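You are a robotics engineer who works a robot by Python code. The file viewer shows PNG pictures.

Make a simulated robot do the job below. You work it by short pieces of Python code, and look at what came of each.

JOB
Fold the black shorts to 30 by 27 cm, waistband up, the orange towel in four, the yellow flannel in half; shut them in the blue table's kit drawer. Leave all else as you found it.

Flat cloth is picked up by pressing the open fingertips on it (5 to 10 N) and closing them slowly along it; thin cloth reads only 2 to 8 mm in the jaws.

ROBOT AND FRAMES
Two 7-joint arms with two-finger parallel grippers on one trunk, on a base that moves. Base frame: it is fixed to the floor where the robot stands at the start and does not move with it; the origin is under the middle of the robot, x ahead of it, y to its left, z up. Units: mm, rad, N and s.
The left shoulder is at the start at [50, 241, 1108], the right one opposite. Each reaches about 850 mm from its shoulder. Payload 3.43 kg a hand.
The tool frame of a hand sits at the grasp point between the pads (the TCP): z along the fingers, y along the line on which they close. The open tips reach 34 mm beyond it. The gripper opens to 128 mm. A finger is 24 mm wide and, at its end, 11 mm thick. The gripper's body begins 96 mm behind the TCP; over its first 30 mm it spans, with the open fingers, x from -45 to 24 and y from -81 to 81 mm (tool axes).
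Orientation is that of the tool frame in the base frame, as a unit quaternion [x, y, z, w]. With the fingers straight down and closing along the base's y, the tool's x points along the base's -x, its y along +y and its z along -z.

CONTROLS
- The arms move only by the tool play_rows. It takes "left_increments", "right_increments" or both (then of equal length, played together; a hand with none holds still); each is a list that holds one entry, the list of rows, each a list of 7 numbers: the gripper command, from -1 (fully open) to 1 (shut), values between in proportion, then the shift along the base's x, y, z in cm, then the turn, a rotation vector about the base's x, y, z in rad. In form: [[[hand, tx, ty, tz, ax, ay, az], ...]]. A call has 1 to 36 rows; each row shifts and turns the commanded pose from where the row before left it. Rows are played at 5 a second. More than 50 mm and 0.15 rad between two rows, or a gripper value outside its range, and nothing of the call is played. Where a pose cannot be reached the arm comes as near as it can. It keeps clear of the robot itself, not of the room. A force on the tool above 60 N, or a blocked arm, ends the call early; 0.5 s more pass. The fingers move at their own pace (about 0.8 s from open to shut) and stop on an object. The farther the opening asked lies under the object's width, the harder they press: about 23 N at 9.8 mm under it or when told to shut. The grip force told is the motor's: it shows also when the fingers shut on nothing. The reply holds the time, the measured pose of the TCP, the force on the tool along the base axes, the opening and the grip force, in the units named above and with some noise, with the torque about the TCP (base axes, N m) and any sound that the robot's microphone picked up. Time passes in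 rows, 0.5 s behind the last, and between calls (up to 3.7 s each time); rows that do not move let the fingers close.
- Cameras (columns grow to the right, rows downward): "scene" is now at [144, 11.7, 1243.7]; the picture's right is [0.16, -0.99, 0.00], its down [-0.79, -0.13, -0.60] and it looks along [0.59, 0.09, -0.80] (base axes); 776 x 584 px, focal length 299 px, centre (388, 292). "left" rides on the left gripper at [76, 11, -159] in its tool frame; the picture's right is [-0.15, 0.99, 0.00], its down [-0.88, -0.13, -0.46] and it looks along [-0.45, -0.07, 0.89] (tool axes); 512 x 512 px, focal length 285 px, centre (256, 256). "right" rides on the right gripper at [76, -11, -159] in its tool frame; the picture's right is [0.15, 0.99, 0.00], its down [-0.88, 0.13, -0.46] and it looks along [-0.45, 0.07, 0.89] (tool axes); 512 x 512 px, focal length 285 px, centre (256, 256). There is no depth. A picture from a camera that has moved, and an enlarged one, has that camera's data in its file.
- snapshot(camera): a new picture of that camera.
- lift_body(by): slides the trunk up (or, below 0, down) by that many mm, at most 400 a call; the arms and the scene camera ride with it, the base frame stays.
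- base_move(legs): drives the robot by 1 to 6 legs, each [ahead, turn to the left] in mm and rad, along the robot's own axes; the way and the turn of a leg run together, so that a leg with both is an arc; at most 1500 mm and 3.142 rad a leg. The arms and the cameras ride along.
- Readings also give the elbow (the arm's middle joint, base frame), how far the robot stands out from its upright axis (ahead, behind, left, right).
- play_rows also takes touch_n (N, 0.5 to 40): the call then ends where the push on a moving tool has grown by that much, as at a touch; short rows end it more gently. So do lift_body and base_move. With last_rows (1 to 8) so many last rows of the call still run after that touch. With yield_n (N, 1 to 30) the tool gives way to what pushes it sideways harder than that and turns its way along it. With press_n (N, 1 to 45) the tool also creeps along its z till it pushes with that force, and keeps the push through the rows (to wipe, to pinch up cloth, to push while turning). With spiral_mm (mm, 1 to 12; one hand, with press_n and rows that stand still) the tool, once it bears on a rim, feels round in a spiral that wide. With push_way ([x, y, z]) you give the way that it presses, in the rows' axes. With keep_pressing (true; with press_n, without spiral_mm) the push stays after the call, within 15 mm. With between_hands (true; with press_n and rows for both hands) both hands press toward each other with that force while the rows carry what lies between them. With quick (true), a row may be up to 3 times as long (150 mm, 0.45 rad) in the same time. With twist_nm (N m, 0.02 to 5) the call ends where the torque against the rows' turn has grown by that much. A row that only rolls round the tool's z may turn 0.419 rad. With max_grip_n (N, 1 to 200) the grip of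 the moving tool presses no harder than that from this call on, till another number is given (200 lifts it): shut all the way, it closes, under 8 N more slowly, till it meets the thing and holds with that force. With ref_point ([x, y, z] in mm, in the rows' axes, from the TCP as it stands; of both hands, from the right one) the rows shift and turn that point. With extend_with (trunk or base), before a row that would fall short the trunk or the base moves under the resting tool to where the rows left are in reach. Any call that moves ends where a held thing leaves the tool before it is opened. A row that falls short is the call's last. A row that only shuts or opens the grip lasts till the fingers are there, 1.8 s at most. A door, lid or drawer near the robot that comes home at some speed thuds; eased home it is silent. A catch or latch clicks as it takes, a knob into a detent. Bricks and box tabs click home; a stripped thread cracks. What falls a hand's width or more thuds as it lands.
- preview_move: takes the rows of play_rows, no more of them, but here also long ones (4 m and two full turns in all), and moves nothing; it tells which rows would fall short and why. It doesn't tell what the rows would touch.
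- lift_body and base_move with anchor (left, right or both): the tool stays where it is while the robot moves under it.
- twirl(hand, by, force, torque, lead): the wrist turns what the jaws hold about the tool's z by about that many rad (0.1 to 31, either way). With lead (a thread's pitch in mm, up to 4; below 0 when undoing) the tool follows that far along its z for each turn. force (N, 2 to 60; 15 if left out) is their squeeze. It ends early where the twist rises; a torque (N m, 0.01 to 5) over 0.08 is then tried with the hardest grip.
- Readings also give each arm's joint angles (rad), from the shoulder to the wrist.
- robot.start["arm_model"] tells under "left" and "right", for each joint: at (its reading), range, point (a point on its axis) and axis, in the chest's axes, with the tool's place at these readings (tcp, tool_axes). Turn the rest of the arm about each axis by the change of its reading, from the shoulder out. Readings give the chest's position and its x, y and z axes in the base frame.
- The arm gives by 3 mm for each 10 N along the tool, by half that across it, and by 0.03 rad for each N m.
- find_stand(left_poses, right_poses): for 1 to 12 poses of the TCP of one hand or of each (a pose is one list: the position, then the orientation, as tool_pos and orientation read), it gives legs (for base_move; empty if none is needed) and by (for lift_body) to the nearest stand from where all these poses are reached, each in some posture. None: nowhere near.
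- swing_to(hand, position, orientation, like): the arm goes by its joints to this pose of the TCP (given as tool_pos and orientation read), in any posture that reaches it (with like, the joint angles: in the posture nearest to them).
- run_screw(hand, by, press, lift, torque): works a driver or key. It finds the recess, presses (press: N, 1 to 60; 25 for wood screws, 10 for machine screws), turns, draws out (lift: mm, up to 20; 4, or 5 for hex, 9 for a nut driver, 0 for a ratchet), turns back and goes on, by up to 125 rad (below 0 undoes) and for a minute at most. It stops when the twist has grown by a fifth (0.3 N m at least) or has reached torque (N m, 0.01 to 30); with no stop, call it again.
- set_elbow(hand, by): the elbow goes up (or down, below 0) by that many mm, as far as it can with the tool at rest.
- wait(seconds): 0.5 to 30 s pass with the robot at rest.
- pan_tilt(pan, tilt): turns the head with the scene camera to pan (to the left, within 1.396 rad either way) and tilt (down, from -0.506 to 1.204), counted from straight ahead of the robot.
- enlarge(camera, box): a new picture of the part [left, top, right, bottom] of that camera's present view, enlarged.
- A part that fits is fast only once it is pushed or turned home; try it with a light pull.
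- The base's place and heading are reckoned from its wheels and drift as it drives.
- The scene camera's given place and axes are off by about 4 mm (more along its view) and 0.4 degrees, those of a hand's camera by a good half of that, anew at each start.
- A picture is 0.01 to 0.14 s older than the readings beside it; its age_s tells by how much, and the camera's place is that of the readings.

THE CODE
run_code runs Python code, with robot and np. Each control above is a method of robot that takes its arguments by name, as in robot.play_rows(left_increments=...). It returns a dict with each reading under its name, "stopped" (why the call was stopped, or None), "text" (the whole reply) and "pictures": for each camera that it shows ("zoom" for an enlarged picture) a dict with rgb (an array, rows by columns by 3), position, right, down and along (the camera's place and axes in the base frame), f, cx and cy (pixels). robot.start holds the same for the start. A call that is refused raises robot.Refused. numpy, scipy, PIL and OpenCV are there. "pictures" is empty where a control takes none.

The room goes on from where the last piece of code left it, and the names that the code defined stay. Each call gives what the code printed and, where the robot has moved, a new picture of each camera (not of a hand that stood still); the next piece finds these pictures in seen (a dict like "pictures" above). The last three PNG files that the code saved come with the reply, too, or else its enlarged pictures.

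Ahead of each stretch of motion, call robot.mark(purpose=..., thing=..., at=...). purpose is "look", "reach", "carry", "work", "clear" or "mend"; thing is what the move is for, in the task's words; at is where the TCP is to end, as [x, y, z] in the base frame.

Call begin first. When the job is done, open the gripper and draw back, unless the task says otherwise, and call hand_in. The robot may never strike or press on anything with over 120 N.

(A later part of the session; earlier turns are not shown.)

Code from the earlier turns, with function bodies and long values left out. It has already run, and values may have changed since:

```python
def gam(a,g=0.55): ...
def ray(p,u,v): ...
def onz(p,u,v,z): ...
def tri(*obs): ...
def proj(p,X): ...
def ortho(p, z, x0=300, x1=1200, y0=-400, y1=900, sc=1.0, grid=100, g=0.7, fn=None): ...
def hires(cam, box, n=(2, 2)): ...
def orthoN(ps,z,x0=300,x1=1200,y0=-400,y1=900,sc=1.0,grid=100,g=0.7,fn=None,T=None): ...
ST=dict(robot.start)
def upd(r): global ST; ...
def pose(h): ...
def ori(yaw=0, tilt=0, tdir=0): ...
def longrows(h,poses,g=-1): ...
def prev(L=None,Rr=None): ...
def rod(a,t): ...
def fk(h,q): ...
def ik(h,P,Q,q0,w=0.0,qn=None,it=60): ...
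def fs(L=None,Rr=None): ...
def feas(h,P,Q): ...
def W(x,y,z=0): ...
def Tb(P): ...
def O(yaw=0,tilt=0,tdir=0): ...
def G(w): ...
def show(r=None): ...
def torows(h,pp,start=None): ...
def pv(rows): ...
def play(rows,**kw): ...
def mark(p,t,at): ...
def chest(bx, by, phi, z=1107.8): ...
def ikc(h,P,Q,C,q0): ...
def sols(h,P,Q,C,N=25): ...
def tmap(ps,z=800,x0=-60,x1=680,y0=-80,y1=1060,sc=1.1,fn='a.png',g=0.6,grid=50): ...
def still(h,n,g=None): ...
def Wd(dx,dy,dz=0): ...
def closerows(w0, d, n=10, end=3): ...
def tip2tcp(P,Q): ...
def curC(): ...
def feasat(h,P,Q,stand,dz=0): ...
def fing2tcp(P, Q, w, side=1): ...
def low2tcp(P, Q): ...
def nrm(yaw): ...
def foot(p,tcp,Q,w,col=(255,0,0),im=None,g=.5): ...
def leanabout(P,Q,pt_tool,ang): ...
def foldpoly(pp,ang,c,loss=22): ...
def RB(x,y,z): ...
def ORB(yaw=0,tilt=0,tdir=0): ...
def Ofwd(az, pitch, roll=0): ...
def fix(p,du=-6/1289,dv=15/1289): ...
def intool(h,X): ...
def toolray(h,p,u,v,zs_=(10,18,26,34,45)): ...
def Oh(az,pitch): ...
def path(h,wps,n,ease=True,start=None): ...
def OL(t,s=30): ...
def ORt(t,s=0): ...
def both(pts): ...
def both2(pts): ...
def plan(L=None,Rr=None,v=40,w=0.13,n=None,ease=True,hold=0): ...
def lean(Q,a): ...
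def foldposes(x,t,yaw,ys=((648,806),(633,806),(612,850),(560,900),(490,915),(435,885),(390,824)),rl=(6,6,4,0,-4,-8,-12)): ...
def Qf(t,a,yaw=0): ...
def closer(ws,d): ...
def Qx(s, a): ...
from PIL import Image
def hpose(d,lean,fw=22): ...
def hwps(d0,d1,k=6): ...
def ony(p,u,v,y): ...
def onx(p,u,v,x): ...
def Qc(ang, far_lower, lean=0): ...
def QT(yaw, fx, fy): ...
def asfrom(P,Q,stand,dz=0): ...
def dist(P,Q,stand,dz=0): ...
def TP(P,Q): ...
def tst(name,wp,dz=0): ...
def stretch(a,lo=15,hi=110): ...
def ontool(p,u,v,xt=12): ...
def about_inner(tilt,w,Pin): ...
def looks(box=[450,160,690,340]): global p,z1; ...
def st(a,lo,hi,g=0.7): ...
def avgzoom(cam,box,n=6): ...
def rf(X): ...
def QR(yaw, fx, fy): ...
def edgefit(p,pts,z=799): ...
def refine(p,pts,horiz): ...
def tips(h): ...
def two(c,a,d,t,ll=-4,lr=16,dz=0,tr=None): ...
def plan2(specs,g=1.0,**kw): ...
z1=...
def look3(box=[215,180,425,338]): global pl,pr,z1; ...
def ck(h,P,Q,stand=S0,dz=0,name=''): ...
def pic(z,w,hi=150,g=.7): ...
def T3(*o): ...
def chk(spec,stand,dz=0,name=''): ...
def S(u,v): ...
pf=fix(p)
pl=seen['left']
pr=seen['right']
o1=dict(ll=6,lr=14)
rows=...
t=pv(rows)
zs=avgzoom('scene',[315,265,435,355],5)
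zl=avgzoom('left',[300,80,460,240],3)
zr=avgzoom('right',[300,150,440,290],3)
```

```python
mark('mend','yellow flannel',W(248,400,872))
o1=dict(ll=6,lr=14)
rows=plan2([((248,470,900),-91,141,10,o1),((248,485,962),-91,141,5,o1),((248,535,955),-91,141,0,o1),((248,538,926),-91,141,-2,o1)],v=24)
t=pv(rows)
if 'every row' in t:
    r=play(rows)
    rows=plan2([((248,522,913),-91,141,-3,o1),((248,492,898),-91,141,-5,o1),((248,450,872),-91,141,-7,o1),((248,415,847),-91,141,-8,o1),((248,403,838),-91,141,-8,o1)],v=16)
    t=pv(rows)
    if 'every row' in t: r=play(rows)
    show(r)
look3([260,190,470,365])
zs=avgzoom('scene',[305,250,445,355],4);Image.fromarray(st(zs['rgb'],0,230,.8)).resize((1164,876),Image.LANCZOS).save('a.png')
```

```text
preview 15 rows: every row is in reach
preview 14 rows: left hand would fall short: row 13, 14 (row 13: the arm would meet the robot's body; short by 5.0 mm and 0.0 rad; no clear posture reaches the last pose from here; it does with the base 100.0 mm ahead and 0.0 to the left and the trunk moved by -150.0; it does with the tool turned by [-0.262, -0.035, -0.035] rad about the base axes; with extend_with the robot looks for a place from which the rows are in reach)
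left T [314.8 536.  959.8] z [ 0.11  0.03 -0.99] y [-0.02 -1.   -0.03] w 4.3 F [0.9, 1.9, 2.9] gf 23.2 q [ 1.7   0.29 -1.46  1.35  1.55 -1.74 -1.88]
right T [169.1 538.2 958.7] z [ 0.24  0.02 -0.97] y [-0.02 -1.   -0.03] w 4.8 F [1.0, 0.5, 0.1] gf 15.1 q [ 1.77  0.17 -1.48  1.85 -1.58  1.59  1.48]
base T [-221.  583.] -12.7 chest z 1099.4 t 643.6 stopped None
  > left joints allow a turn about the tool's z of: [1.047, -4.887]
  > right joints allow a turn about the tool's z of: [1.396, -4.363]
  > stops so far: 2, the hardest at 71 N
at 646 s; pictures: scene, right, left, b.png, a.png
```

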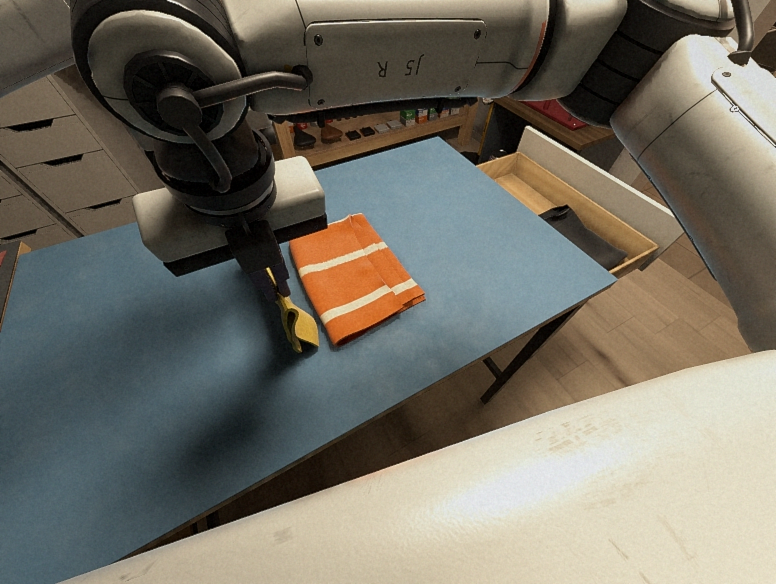

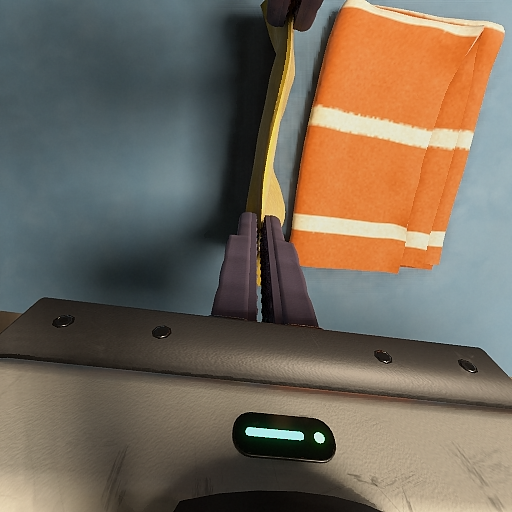

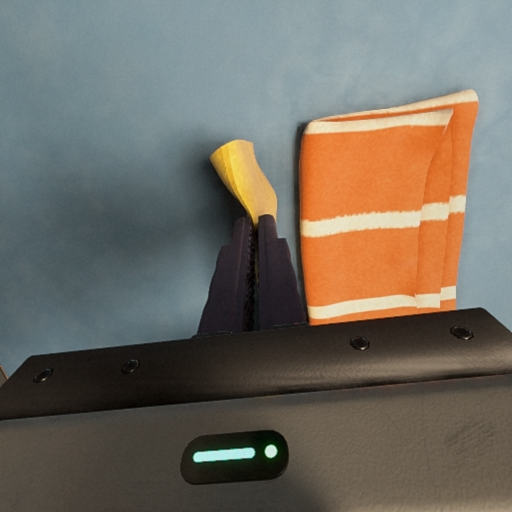

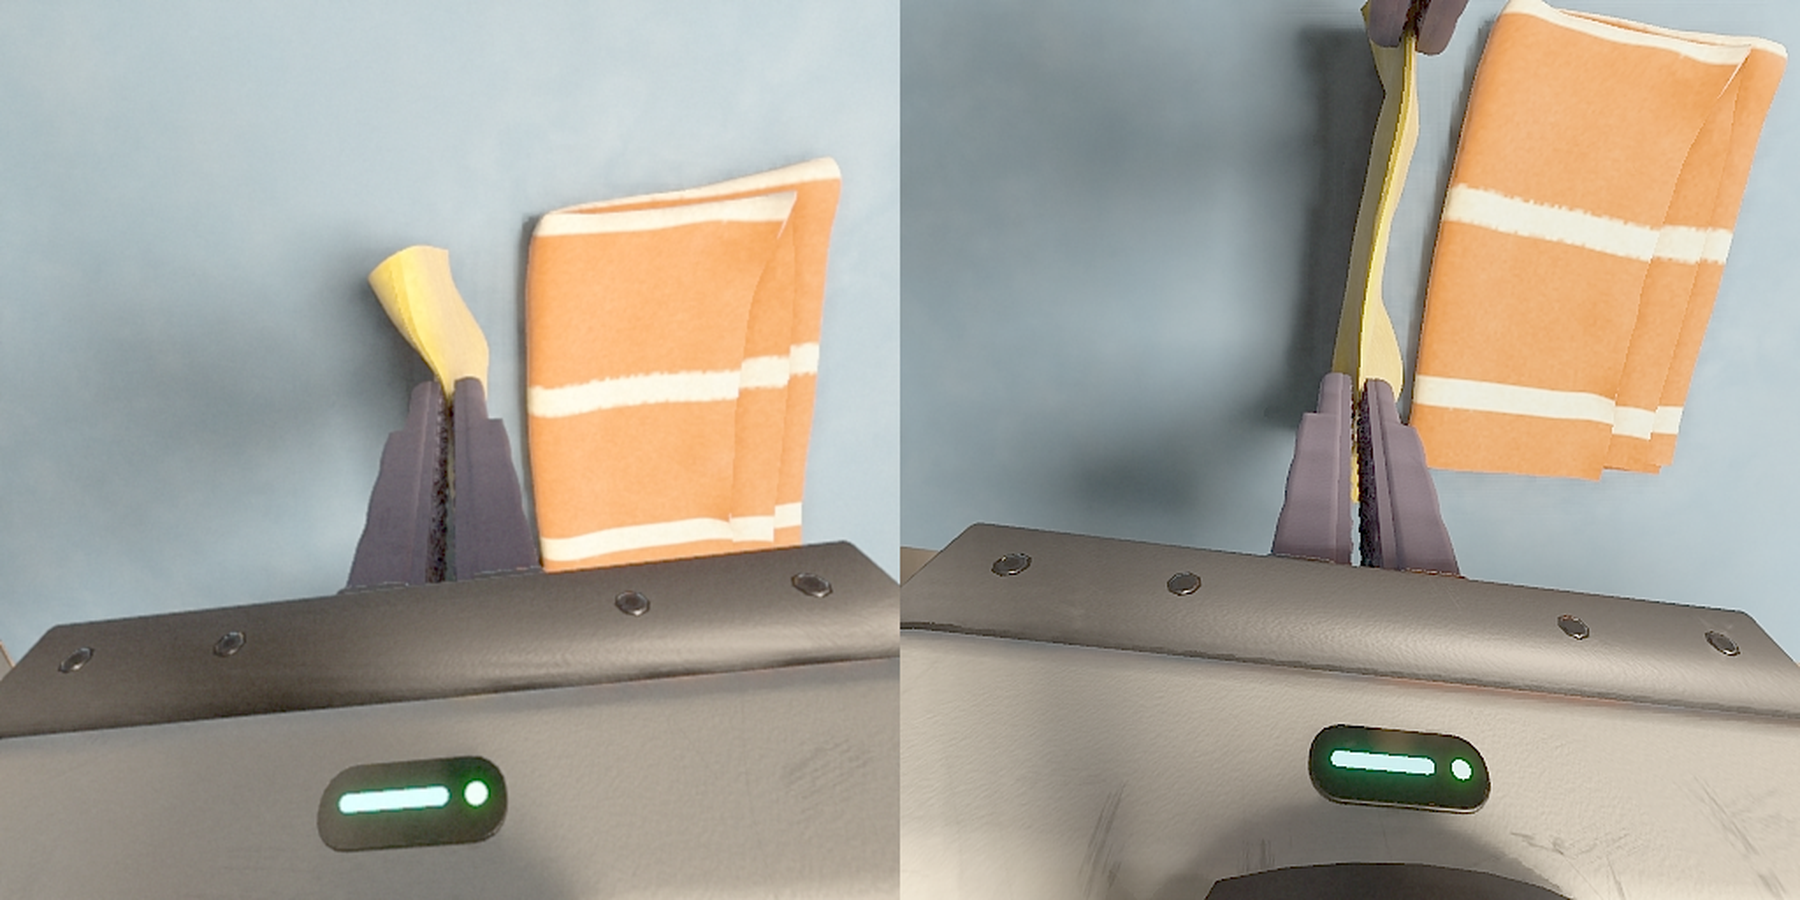

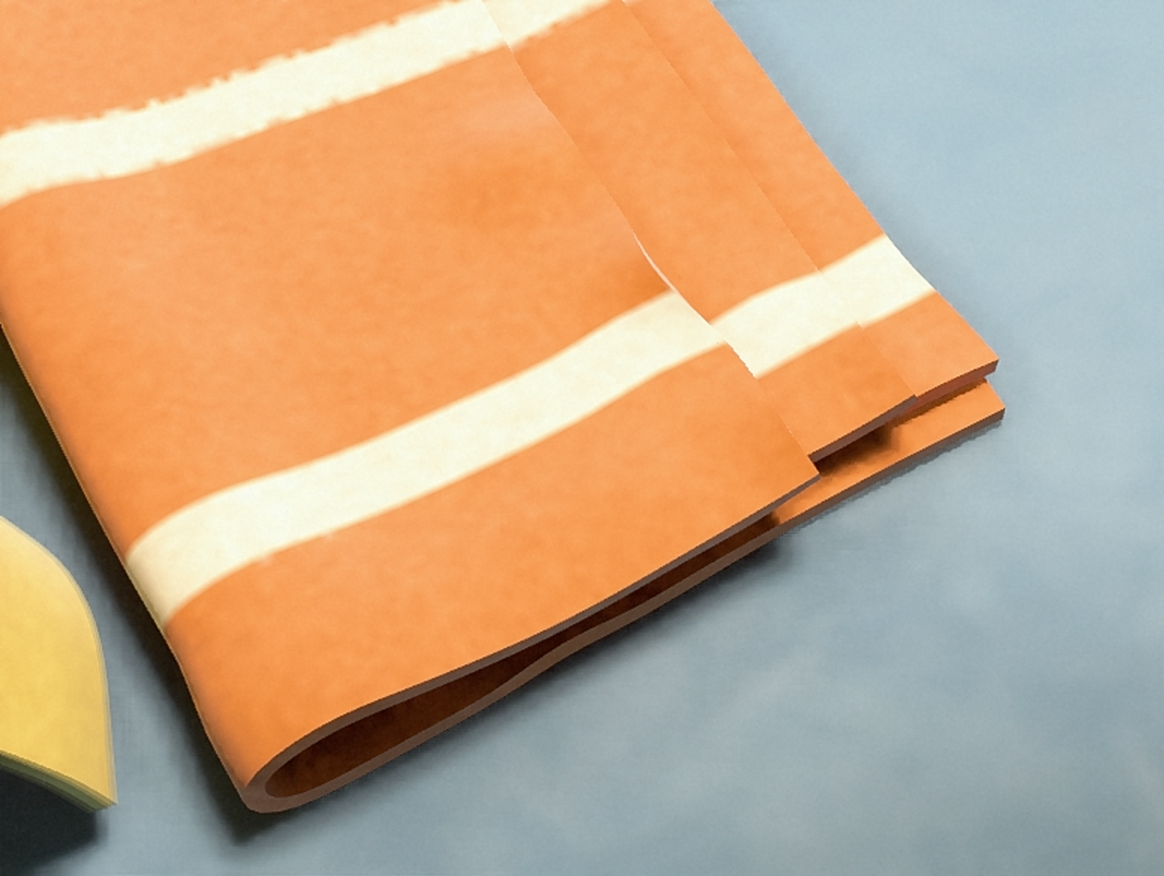

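```python
zs=avgzoom('scene',[245,260,365,370],4);Image.fromarray(st(zs['rgb'],0,200,.7)).resize((1164,876),Image.LANCZOS).save('a.png')
b=ST['robot x, y, heading'];B0=Tb([b[0],b[1],0])
for ph in(-12.7,-22):
    S_=(B0[0],B0[1],ph)
    for ll in(10,16):
        chk(two((248,403,838),-91,141,-6,ll=ll,lr=ll+7),S_,0,f'{ph} {ll} end')
        chk(two((248,345,825),-91,141,-6,ll=ll,lr=ll+7),S_,0,f'{ph} {ll} pull')
print('top edge',[Tb(onz(pl,*uv,816)).round()[:2] for uv in((452,110),(430,170),(420,215),(417,295))],[Tb(onz(pr,*uv,816)).round()[:2] for uv in((398,272),(407,232),(430,140))])
print('second',[Tb(onz(pl,*uv,812)).round()[:2] for uv in((449,200),(440,290))],[Tb(onz(pr,*uv,812)).round()[:2] for uv in((427,268),(430,233),(455,140))])
print('third',[Tb(onz(pl,*uv,808)).round()[:2] for uv in((478,100),(465,200),(456,290))],[Tb(onz(pr,*uv,808)).round()[:2] for uv in((440,264),(473,140))])
print('tri top corner',T3((pr,398,272),(fix(z1),(409.0-260)*776/210,(306.5-190)*584/175)))
```

```text
-12.7 10 end -> every row is in reach
-12.7 10 pull -> left hand would fall short: row 1 (row 1: the arm would meet the robot's body; short by 52.0 mm and 0.017 rad; no clear posture reaches the last pose from here; it does with the tool turned by [-0.506, -0.07, -0.087] rad about the base axes; with extend_with t
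-12.7 16 end -> every row is in reach
-12.7 16 pull -> left hand would fall short: row 1 (row 1: the arm would meet the robot's body; short by 40.0 mm and 0.035 rad; no clear posture reaches the last pose from here; it does with the tool turned by [-0.506, -0.052, -0.14] rad about the base axes; with extend_with t
-22 10 end -> every row is in reach
-22 10 pull -> every row is in reach
-22 16 end -> every row is in reach
-22 16 pull -> every row is in reach
top edge [array([375., 345.]), array([323., 362.]), array([276., 370.]), array([177., 369.])] [array([133., 367.]), array([180., 368.]), array([277., 368.])]
second [array([287., 339.]), array([178., 341.])] [array([141., 332.]), array([182., 340.]), array([282., 340.])]
third [array([380., 317.]), array([284., 320.]), array([173., 320.])] [array([147., 316.]), array([285., 318.])]
tri top corner (array([131., 357., 808.]), [np.float64(5.4), np.float64(5.4)])
at 646 s; pictures: scene, a.png
```

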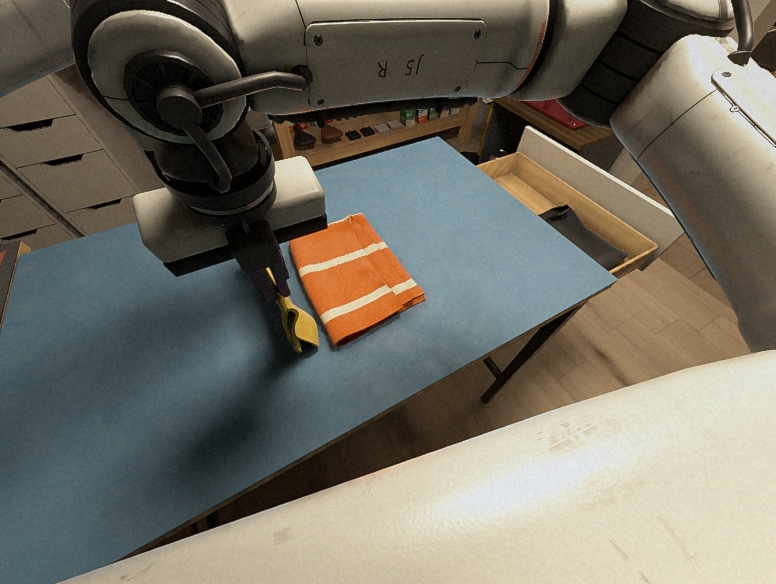

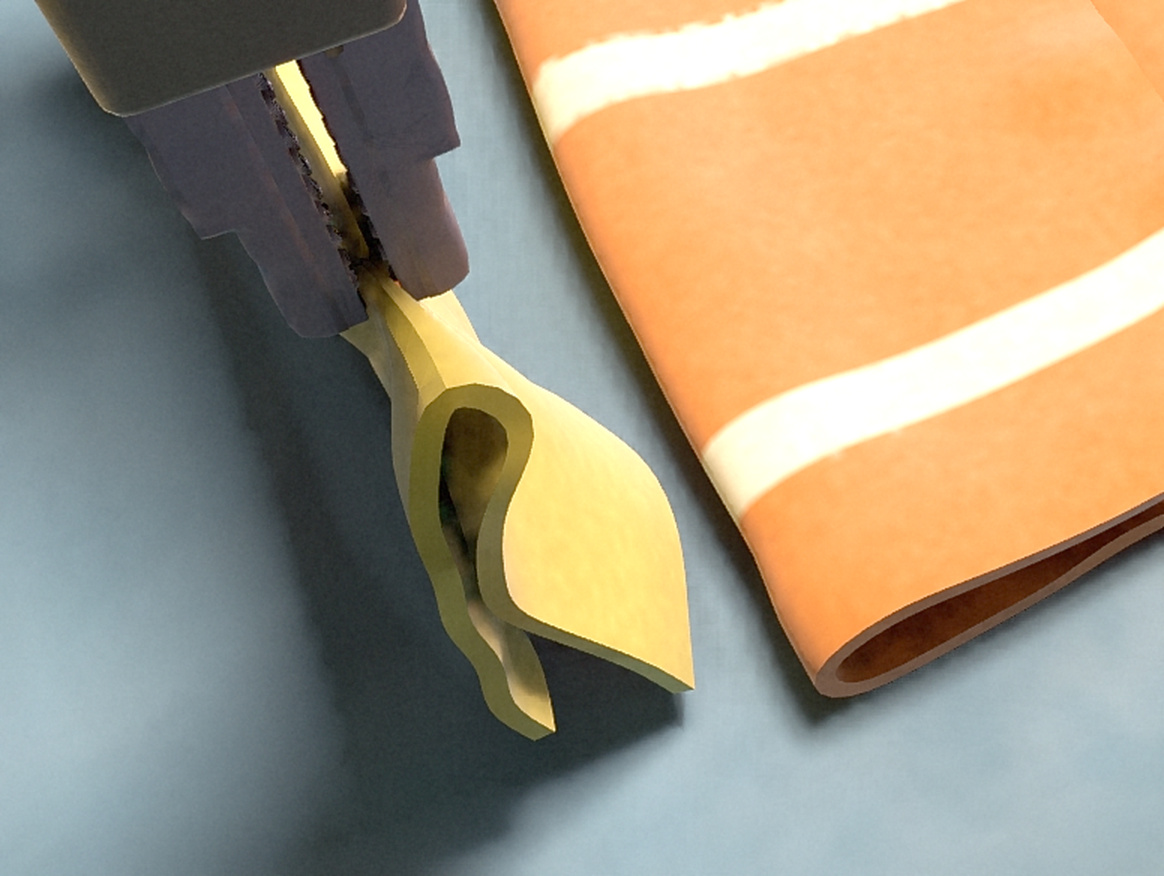

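```python
mark('mend','yellow flannel',W(248,398,872))
o2=dict(ll=11,lr=18)
rows=plan2([((248,552,948),-91,141,-1,o1),((248,572,946),-91,141,0,o1)],v=16);t=pv(rows)
if 'every row' in t:
    r=play(rows)
    rows=plan2([((248,552,931),-91,141,-1,o1),((248,525,916),-91,141,-2,o1),((248,490,899),-91,141,-3,dict(ll=8,lr=16)),((248,448,873),-91,141,-4,o2),((248,413,848),-91,141,-4,o2),((248,400,838),-91,141,-4,o2)],v=17)
    t=pv(rows)
    if 'every row' in t: r=play(rows)
    show(r)
look3([260,190,470,365])
zs=avgzoom('scene',[285,240,445,370],4);Image.fromarray(st(zs['rgb'],0,230,.8)).resize((1164,876),Image.LANCZOS).save('a.png')
```

```text
preview 4 rows: every row is in reach
preview 16 rows: every row is in reach
left T [311.5 396.7 871.2] z [ 0.2   0.07 -0.98] y [-0.01 -1.   -0.07] w 4.3 F [1.2, 0.0, 1.2] gf 23.4 q [ 1.59 -0.2  -1.59  0.84  1.39 -1.57 -1.89]
right T [167.3 399.3 869.6] z [ 0.31  0.06 -0.95] y [-0.01 -1.   -0.07] w 4.8 F [-0.5, 1.9, 0.6] gf 14.8 q [ 1.61  0.68 -1.63  2.17 -1.85  1.37  1.31]
base T [-221.  583.] -12.7 chest z 1098.9 t 650.6 stopped None
  > left joints allow a turn about the tool's z of: [1.047, -4.887]
  > right joints allow a turn about the tool's z of: [1.745, -4.363]
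  > stops so far: 2, the hardest at 71 N
at 651 s; pictures: scene, right, left, b.png, a.png
```

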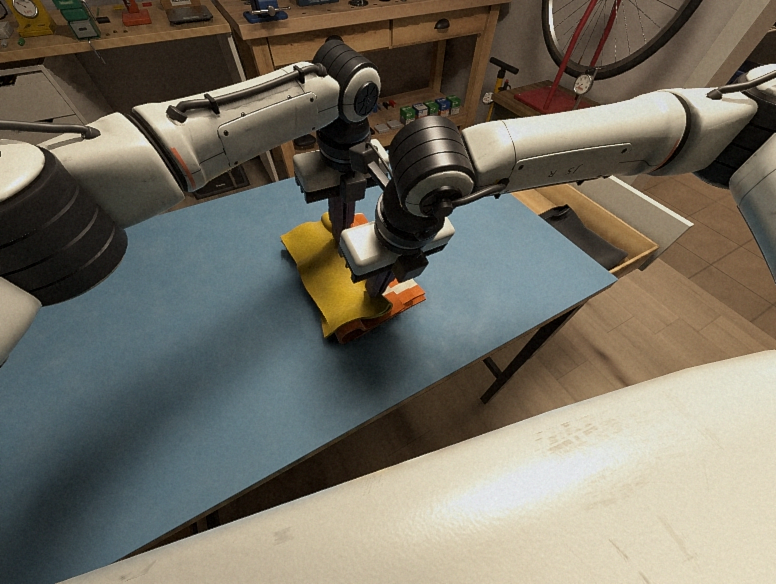

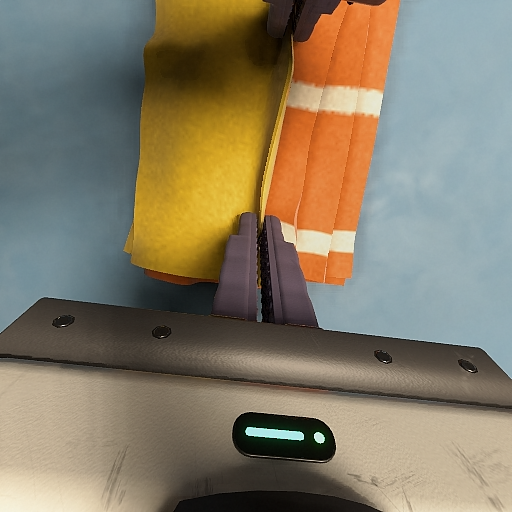

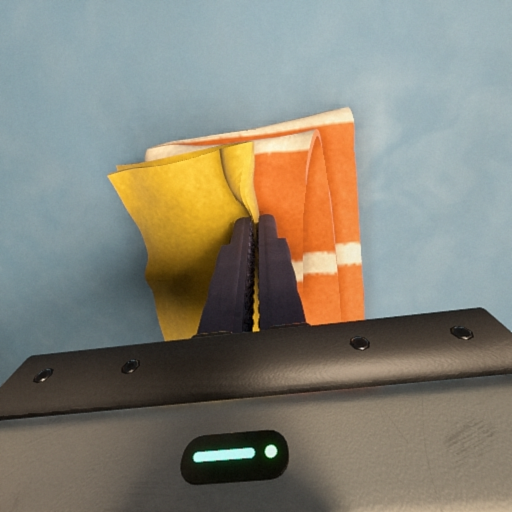

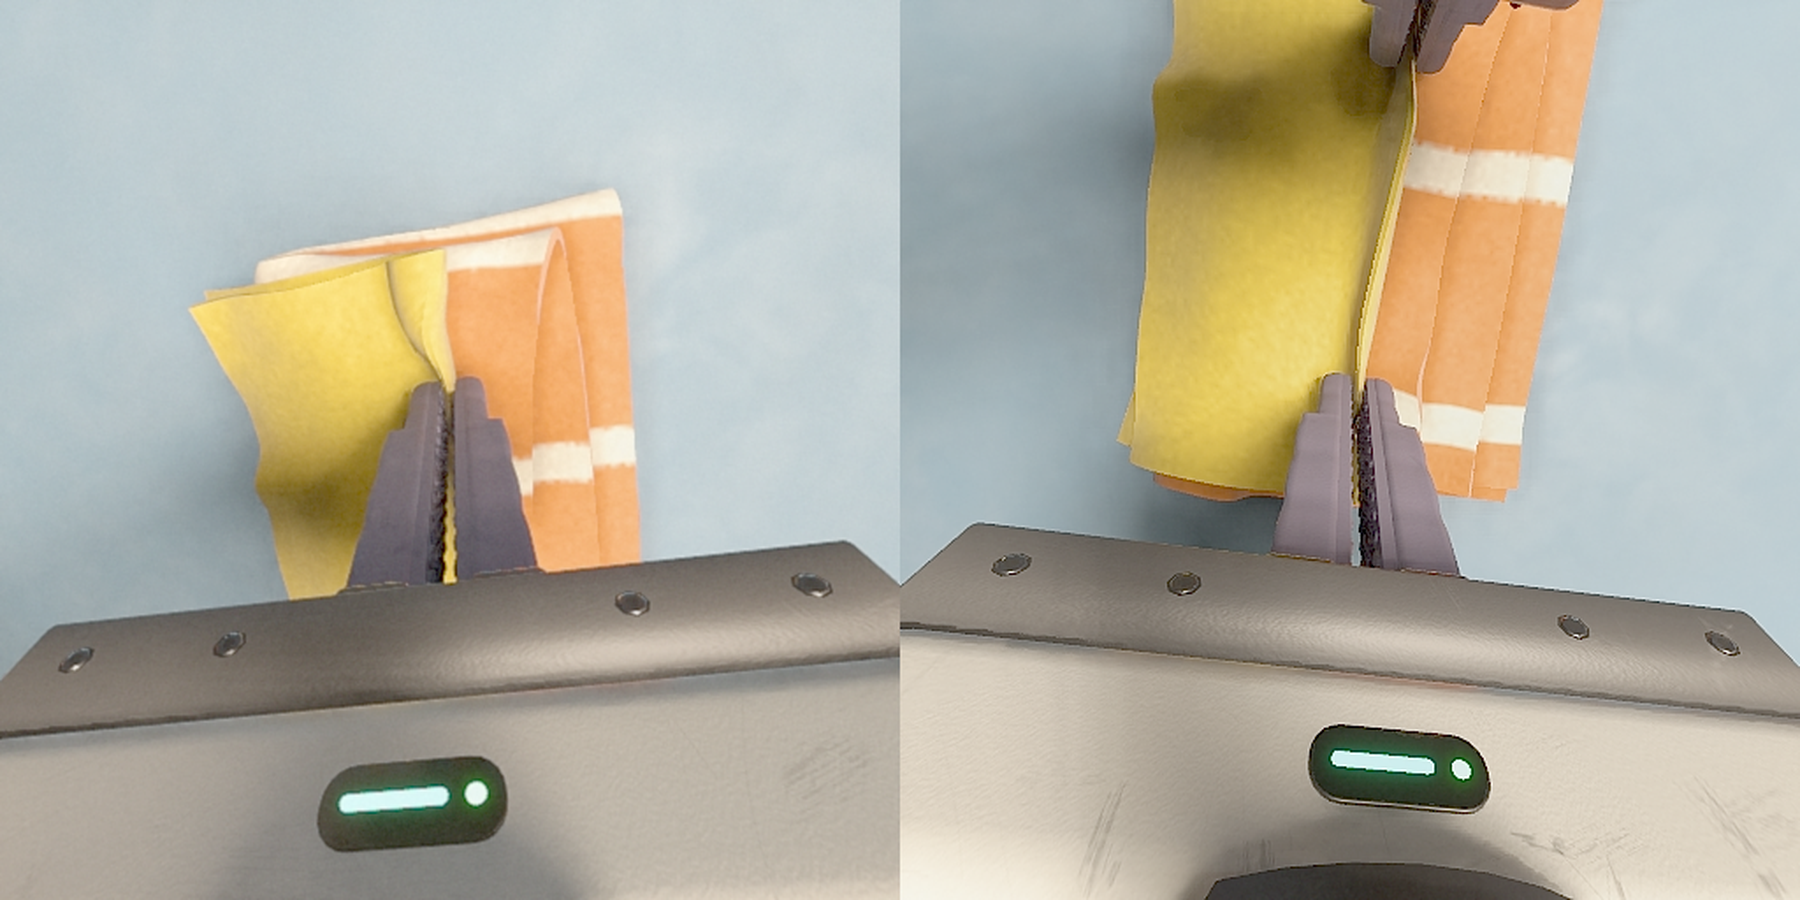

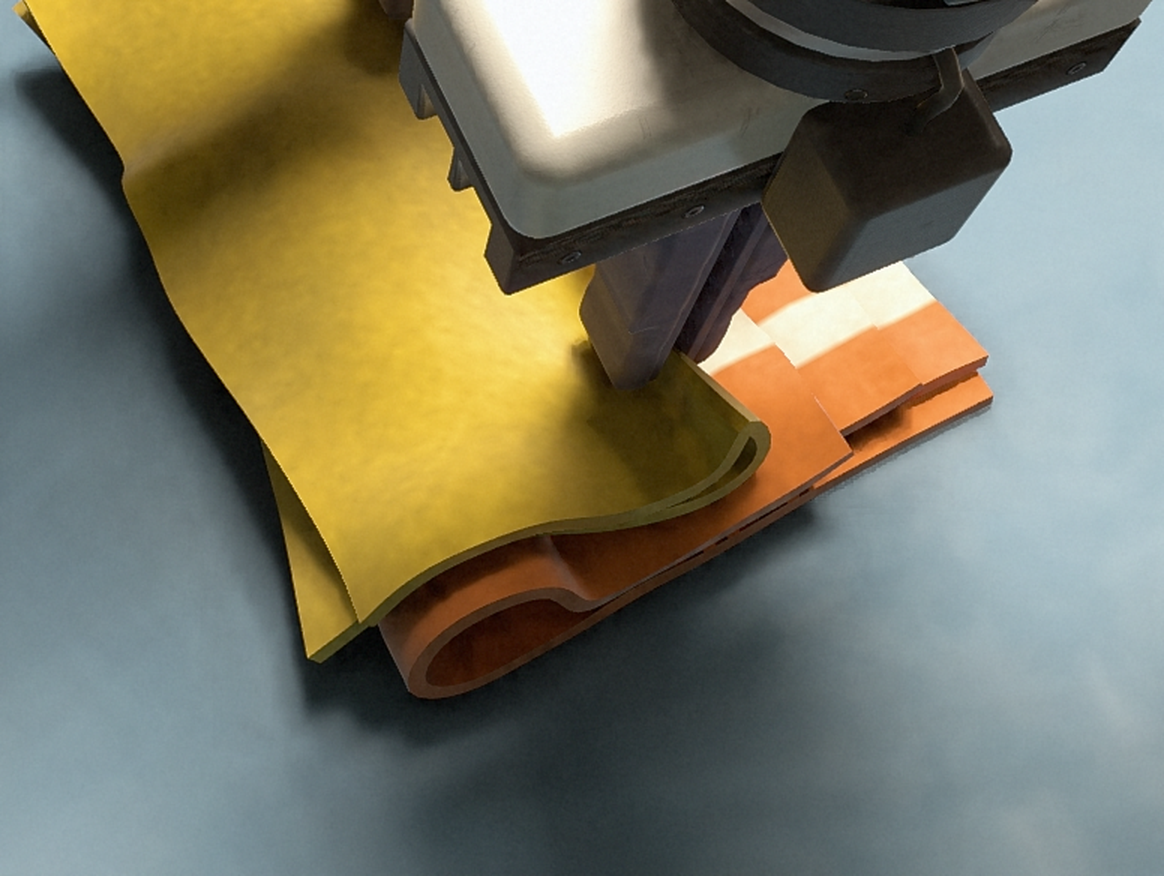

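```python
mark('clear','yellow flannel',W(248,390,885))
rows=plan2([((248,398,840),-91,141,-4,o2)],g=G(30),n=4);r=play(rows)
rows=plan2([((248,392,866),-91,141,-4,o2)],g=G(30),n=3);r=play(rows)
mark('reach','orange towel',W(245,365,865))
r=upd(robot.base_move(legs=[[0,-0.16]],anchor='both'))
rows=plan2([((246,366,842),-91,141,-6,dict(ll=10,lr=15))],g=G(30),v=14);t=pv(rows)
if 'every row' in t: r=play(rows)
show(r);print(tips('left'),tips('right'))
look3([260,190,470,365])
zs=avgzoom('scene',[240,250,420,385],4);Image.fromarray(st(zs['rgb'],0,230,.8)).resize((1164,876),Image.LANCZOS).save('a.png')
print('L',[Tb(onz(pl,256+du,215,816)).round()[:2] for du in(-40,-20,0,20,40,60)])
```

```text
preview 4 rows: every row is in reach
left T [309.9 361.  875. ] z [ 0.18  0.1  -0.98] y [-0.01 -0.99 -0.1 ] w 29.5 F [2.9, -0.6, 2.5] gf 0.1 q [ 1.59 -0.09 -1.59  0.87  1.4  -1.63 -1.82]
right T [166.6 364.4 874.6] z [ 0.26  0.1  -0.96] y [-0.01 -0.99 -0.1 ] w 30.0 F [1.0, -1.9, -1.8] gf 0.0 q [ 1.58  0.57 -1.58  1.97 -1.74  1.34  1.05]
base T [-217.  585.] -22.3 chest z 1099.8 t 656.4 stopped None
  > left joints allow a turn about the tool's z of: [1.047, -4.887]
  > right joints allow a turn about the tool's z of: [1.92, -4.014]
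  > stops so far: 2, the hardest at 71 N
[[315.8, 349.8, 840.2], [316.2, 379.1, 843.3]] [[175.3, 352.8, 840.4], [175.5, 382.6, 843.5]]
L [array([326., 401.]), array([324., 384.]), array([322., 368.]), array([320., 352.]), array([318., 336.]), array([316., 321.])]
at 656 s; pictures: scene, right, left, b.png, a.png
```

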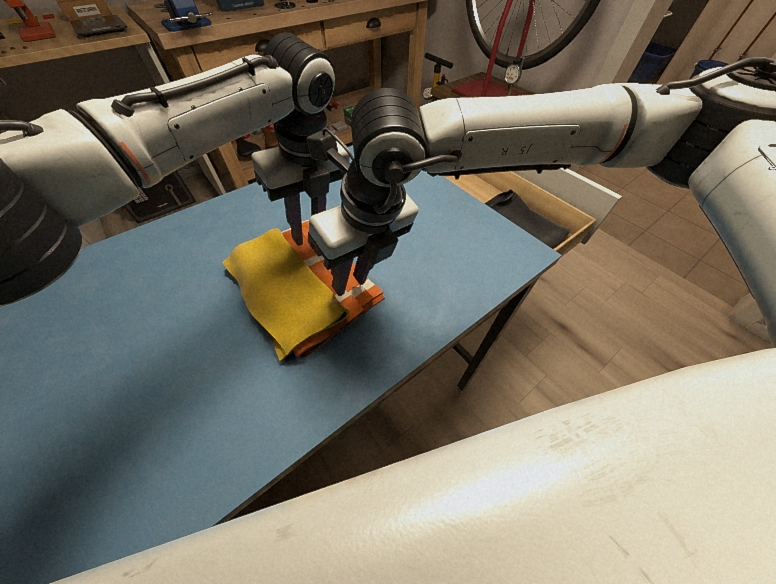

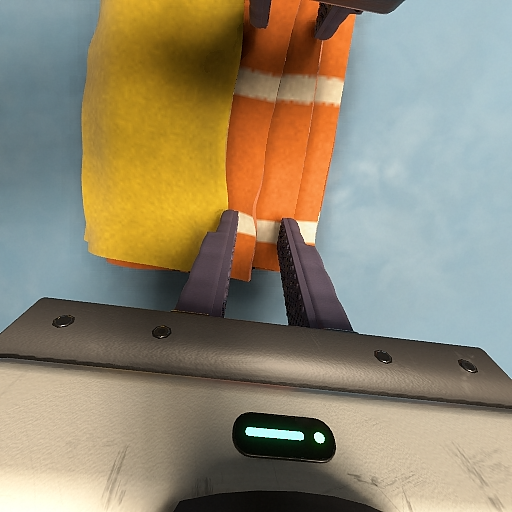

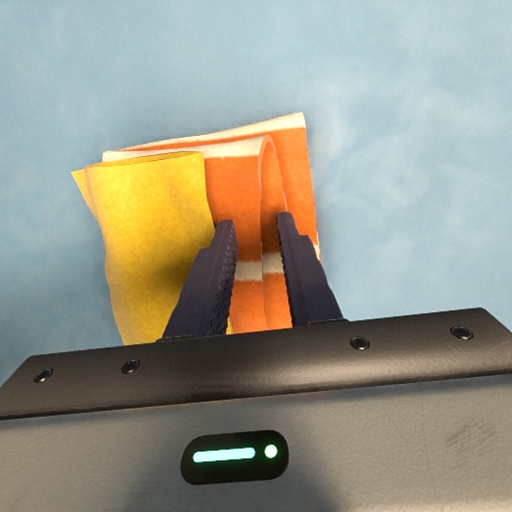

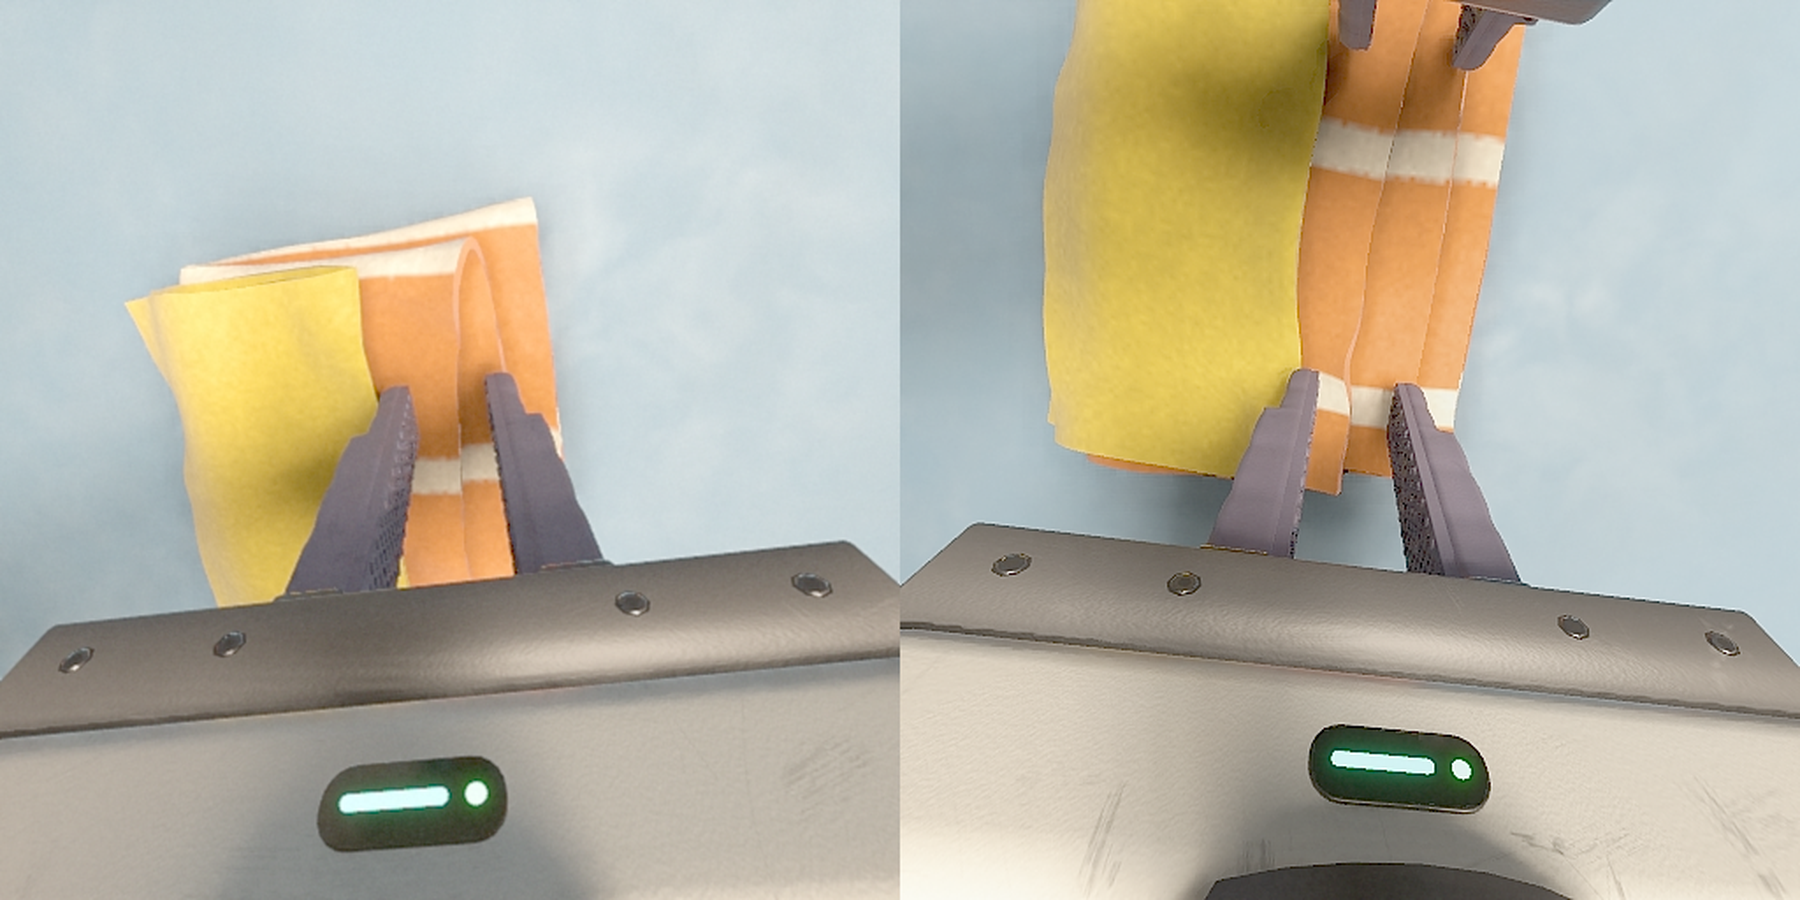

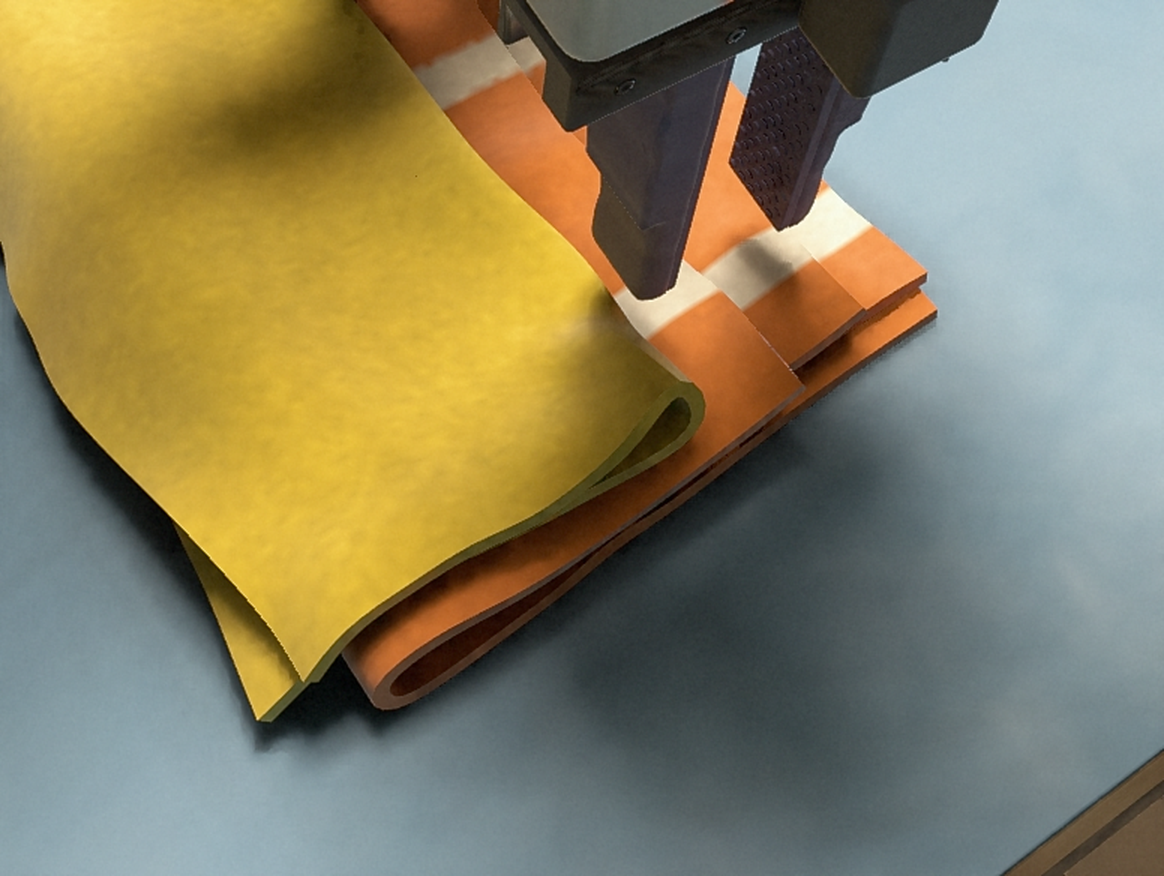

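```python
print([Tb(onz(pr,*uv,817)).round()[:2] for uv in((254,215),(288,215),(228,190))])
mark('mend','orange towel',W(245,380,850))
o3=dict(ll=8,lr=14)
rows=plan2([((246,368,823),-91,141,-7,o3)],g=G(30),v=12);r=play(rows)
rr=still('left',6,G(30))+closer([25,20,14,8],(0,12))
r=play({'left':rr,'right':rr},press_n=4);show(r);print(tips('left'),tips('right'))
rows=plan2([((246,374,834),-91,141,-7,o3)],v=10);r=play(rows);show(r)
look3([260,190,470,365])
zs=avgzoom('scene',[240,250,420,385],4);Image.fromarray(st(zs['rgb'],0,230,.8)).resize((1164,876),Image.LANCZOS).save('a.png')
```

```text
[array([184., 372.]), array([188., 345.]), array([201., 396.])]
left T [312.6 375.5 851.8] z [ 0.14  0.11 -0.98] y [-0.01 -0.99 -0.12] w 3.4 F [0.9, -2.7, 5.4] gf 8.8 q [ 1.54 -0.06 -1.58  0.88  1.4  -1.62 -1.83]
right T [169.2 378.  849.8] z [ 0.25  0.11 -0.96] y [-0.   -0.99 -0.11] w 3.6 F [-0.4, -2.2, 4.4] gf 22.5 q [ 1.53  0.53 -1.6   1.95 -1.78  1.31  1.06]
base T [-217.  585.] -22.3 chest z 1099.8 t 662.6 stopped None
  > left joints allow a turn about the tool's z of: [1.047, -4.887]
  > right joints allow a turn about the tool's z of: [1.92, -4.014]
  > stops so far: 2, the hardest at 71 N
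[[317.3, 377.7, 818.2], [317.3, 381.1, 818.6]] [[177.6, 380.0, 816.9], [177.6, 383.6, 817.3]]
left T [311.7 369.8 866.4] z [ 0.14  0.12 -0.98] y [-0.01 -0.99 -0.12] w 3.4 F [0.8, -0.8, 1.5] gf 8.1 q [ 1.57 -0.09 -1.57  0.84  1.4  -1.65 -1.85]
right T [167.7 371.5 864.7] z [ 0.24  0.12 -0.96] y [-0.   -0.99 -0.12] w 2.6 F [0.5, -0.8, -0.3] gf 23.0 q [ 1.55  0.56 -1.58  1.95 -1.73  1.34  1.04]
base T [-217.  585.] -22.3 chest z 1099.7 t 663.6 stopped None
  > left joints allow a turn about the tool's z of: [1.047, -4.887]
  > right joints allow a turn about the tool's z of: [1.92, -4.014]
  > stops so far: 2, the hardest at 71 N
at 664 s; pictures: scene, right, left, b.png, a.png
```

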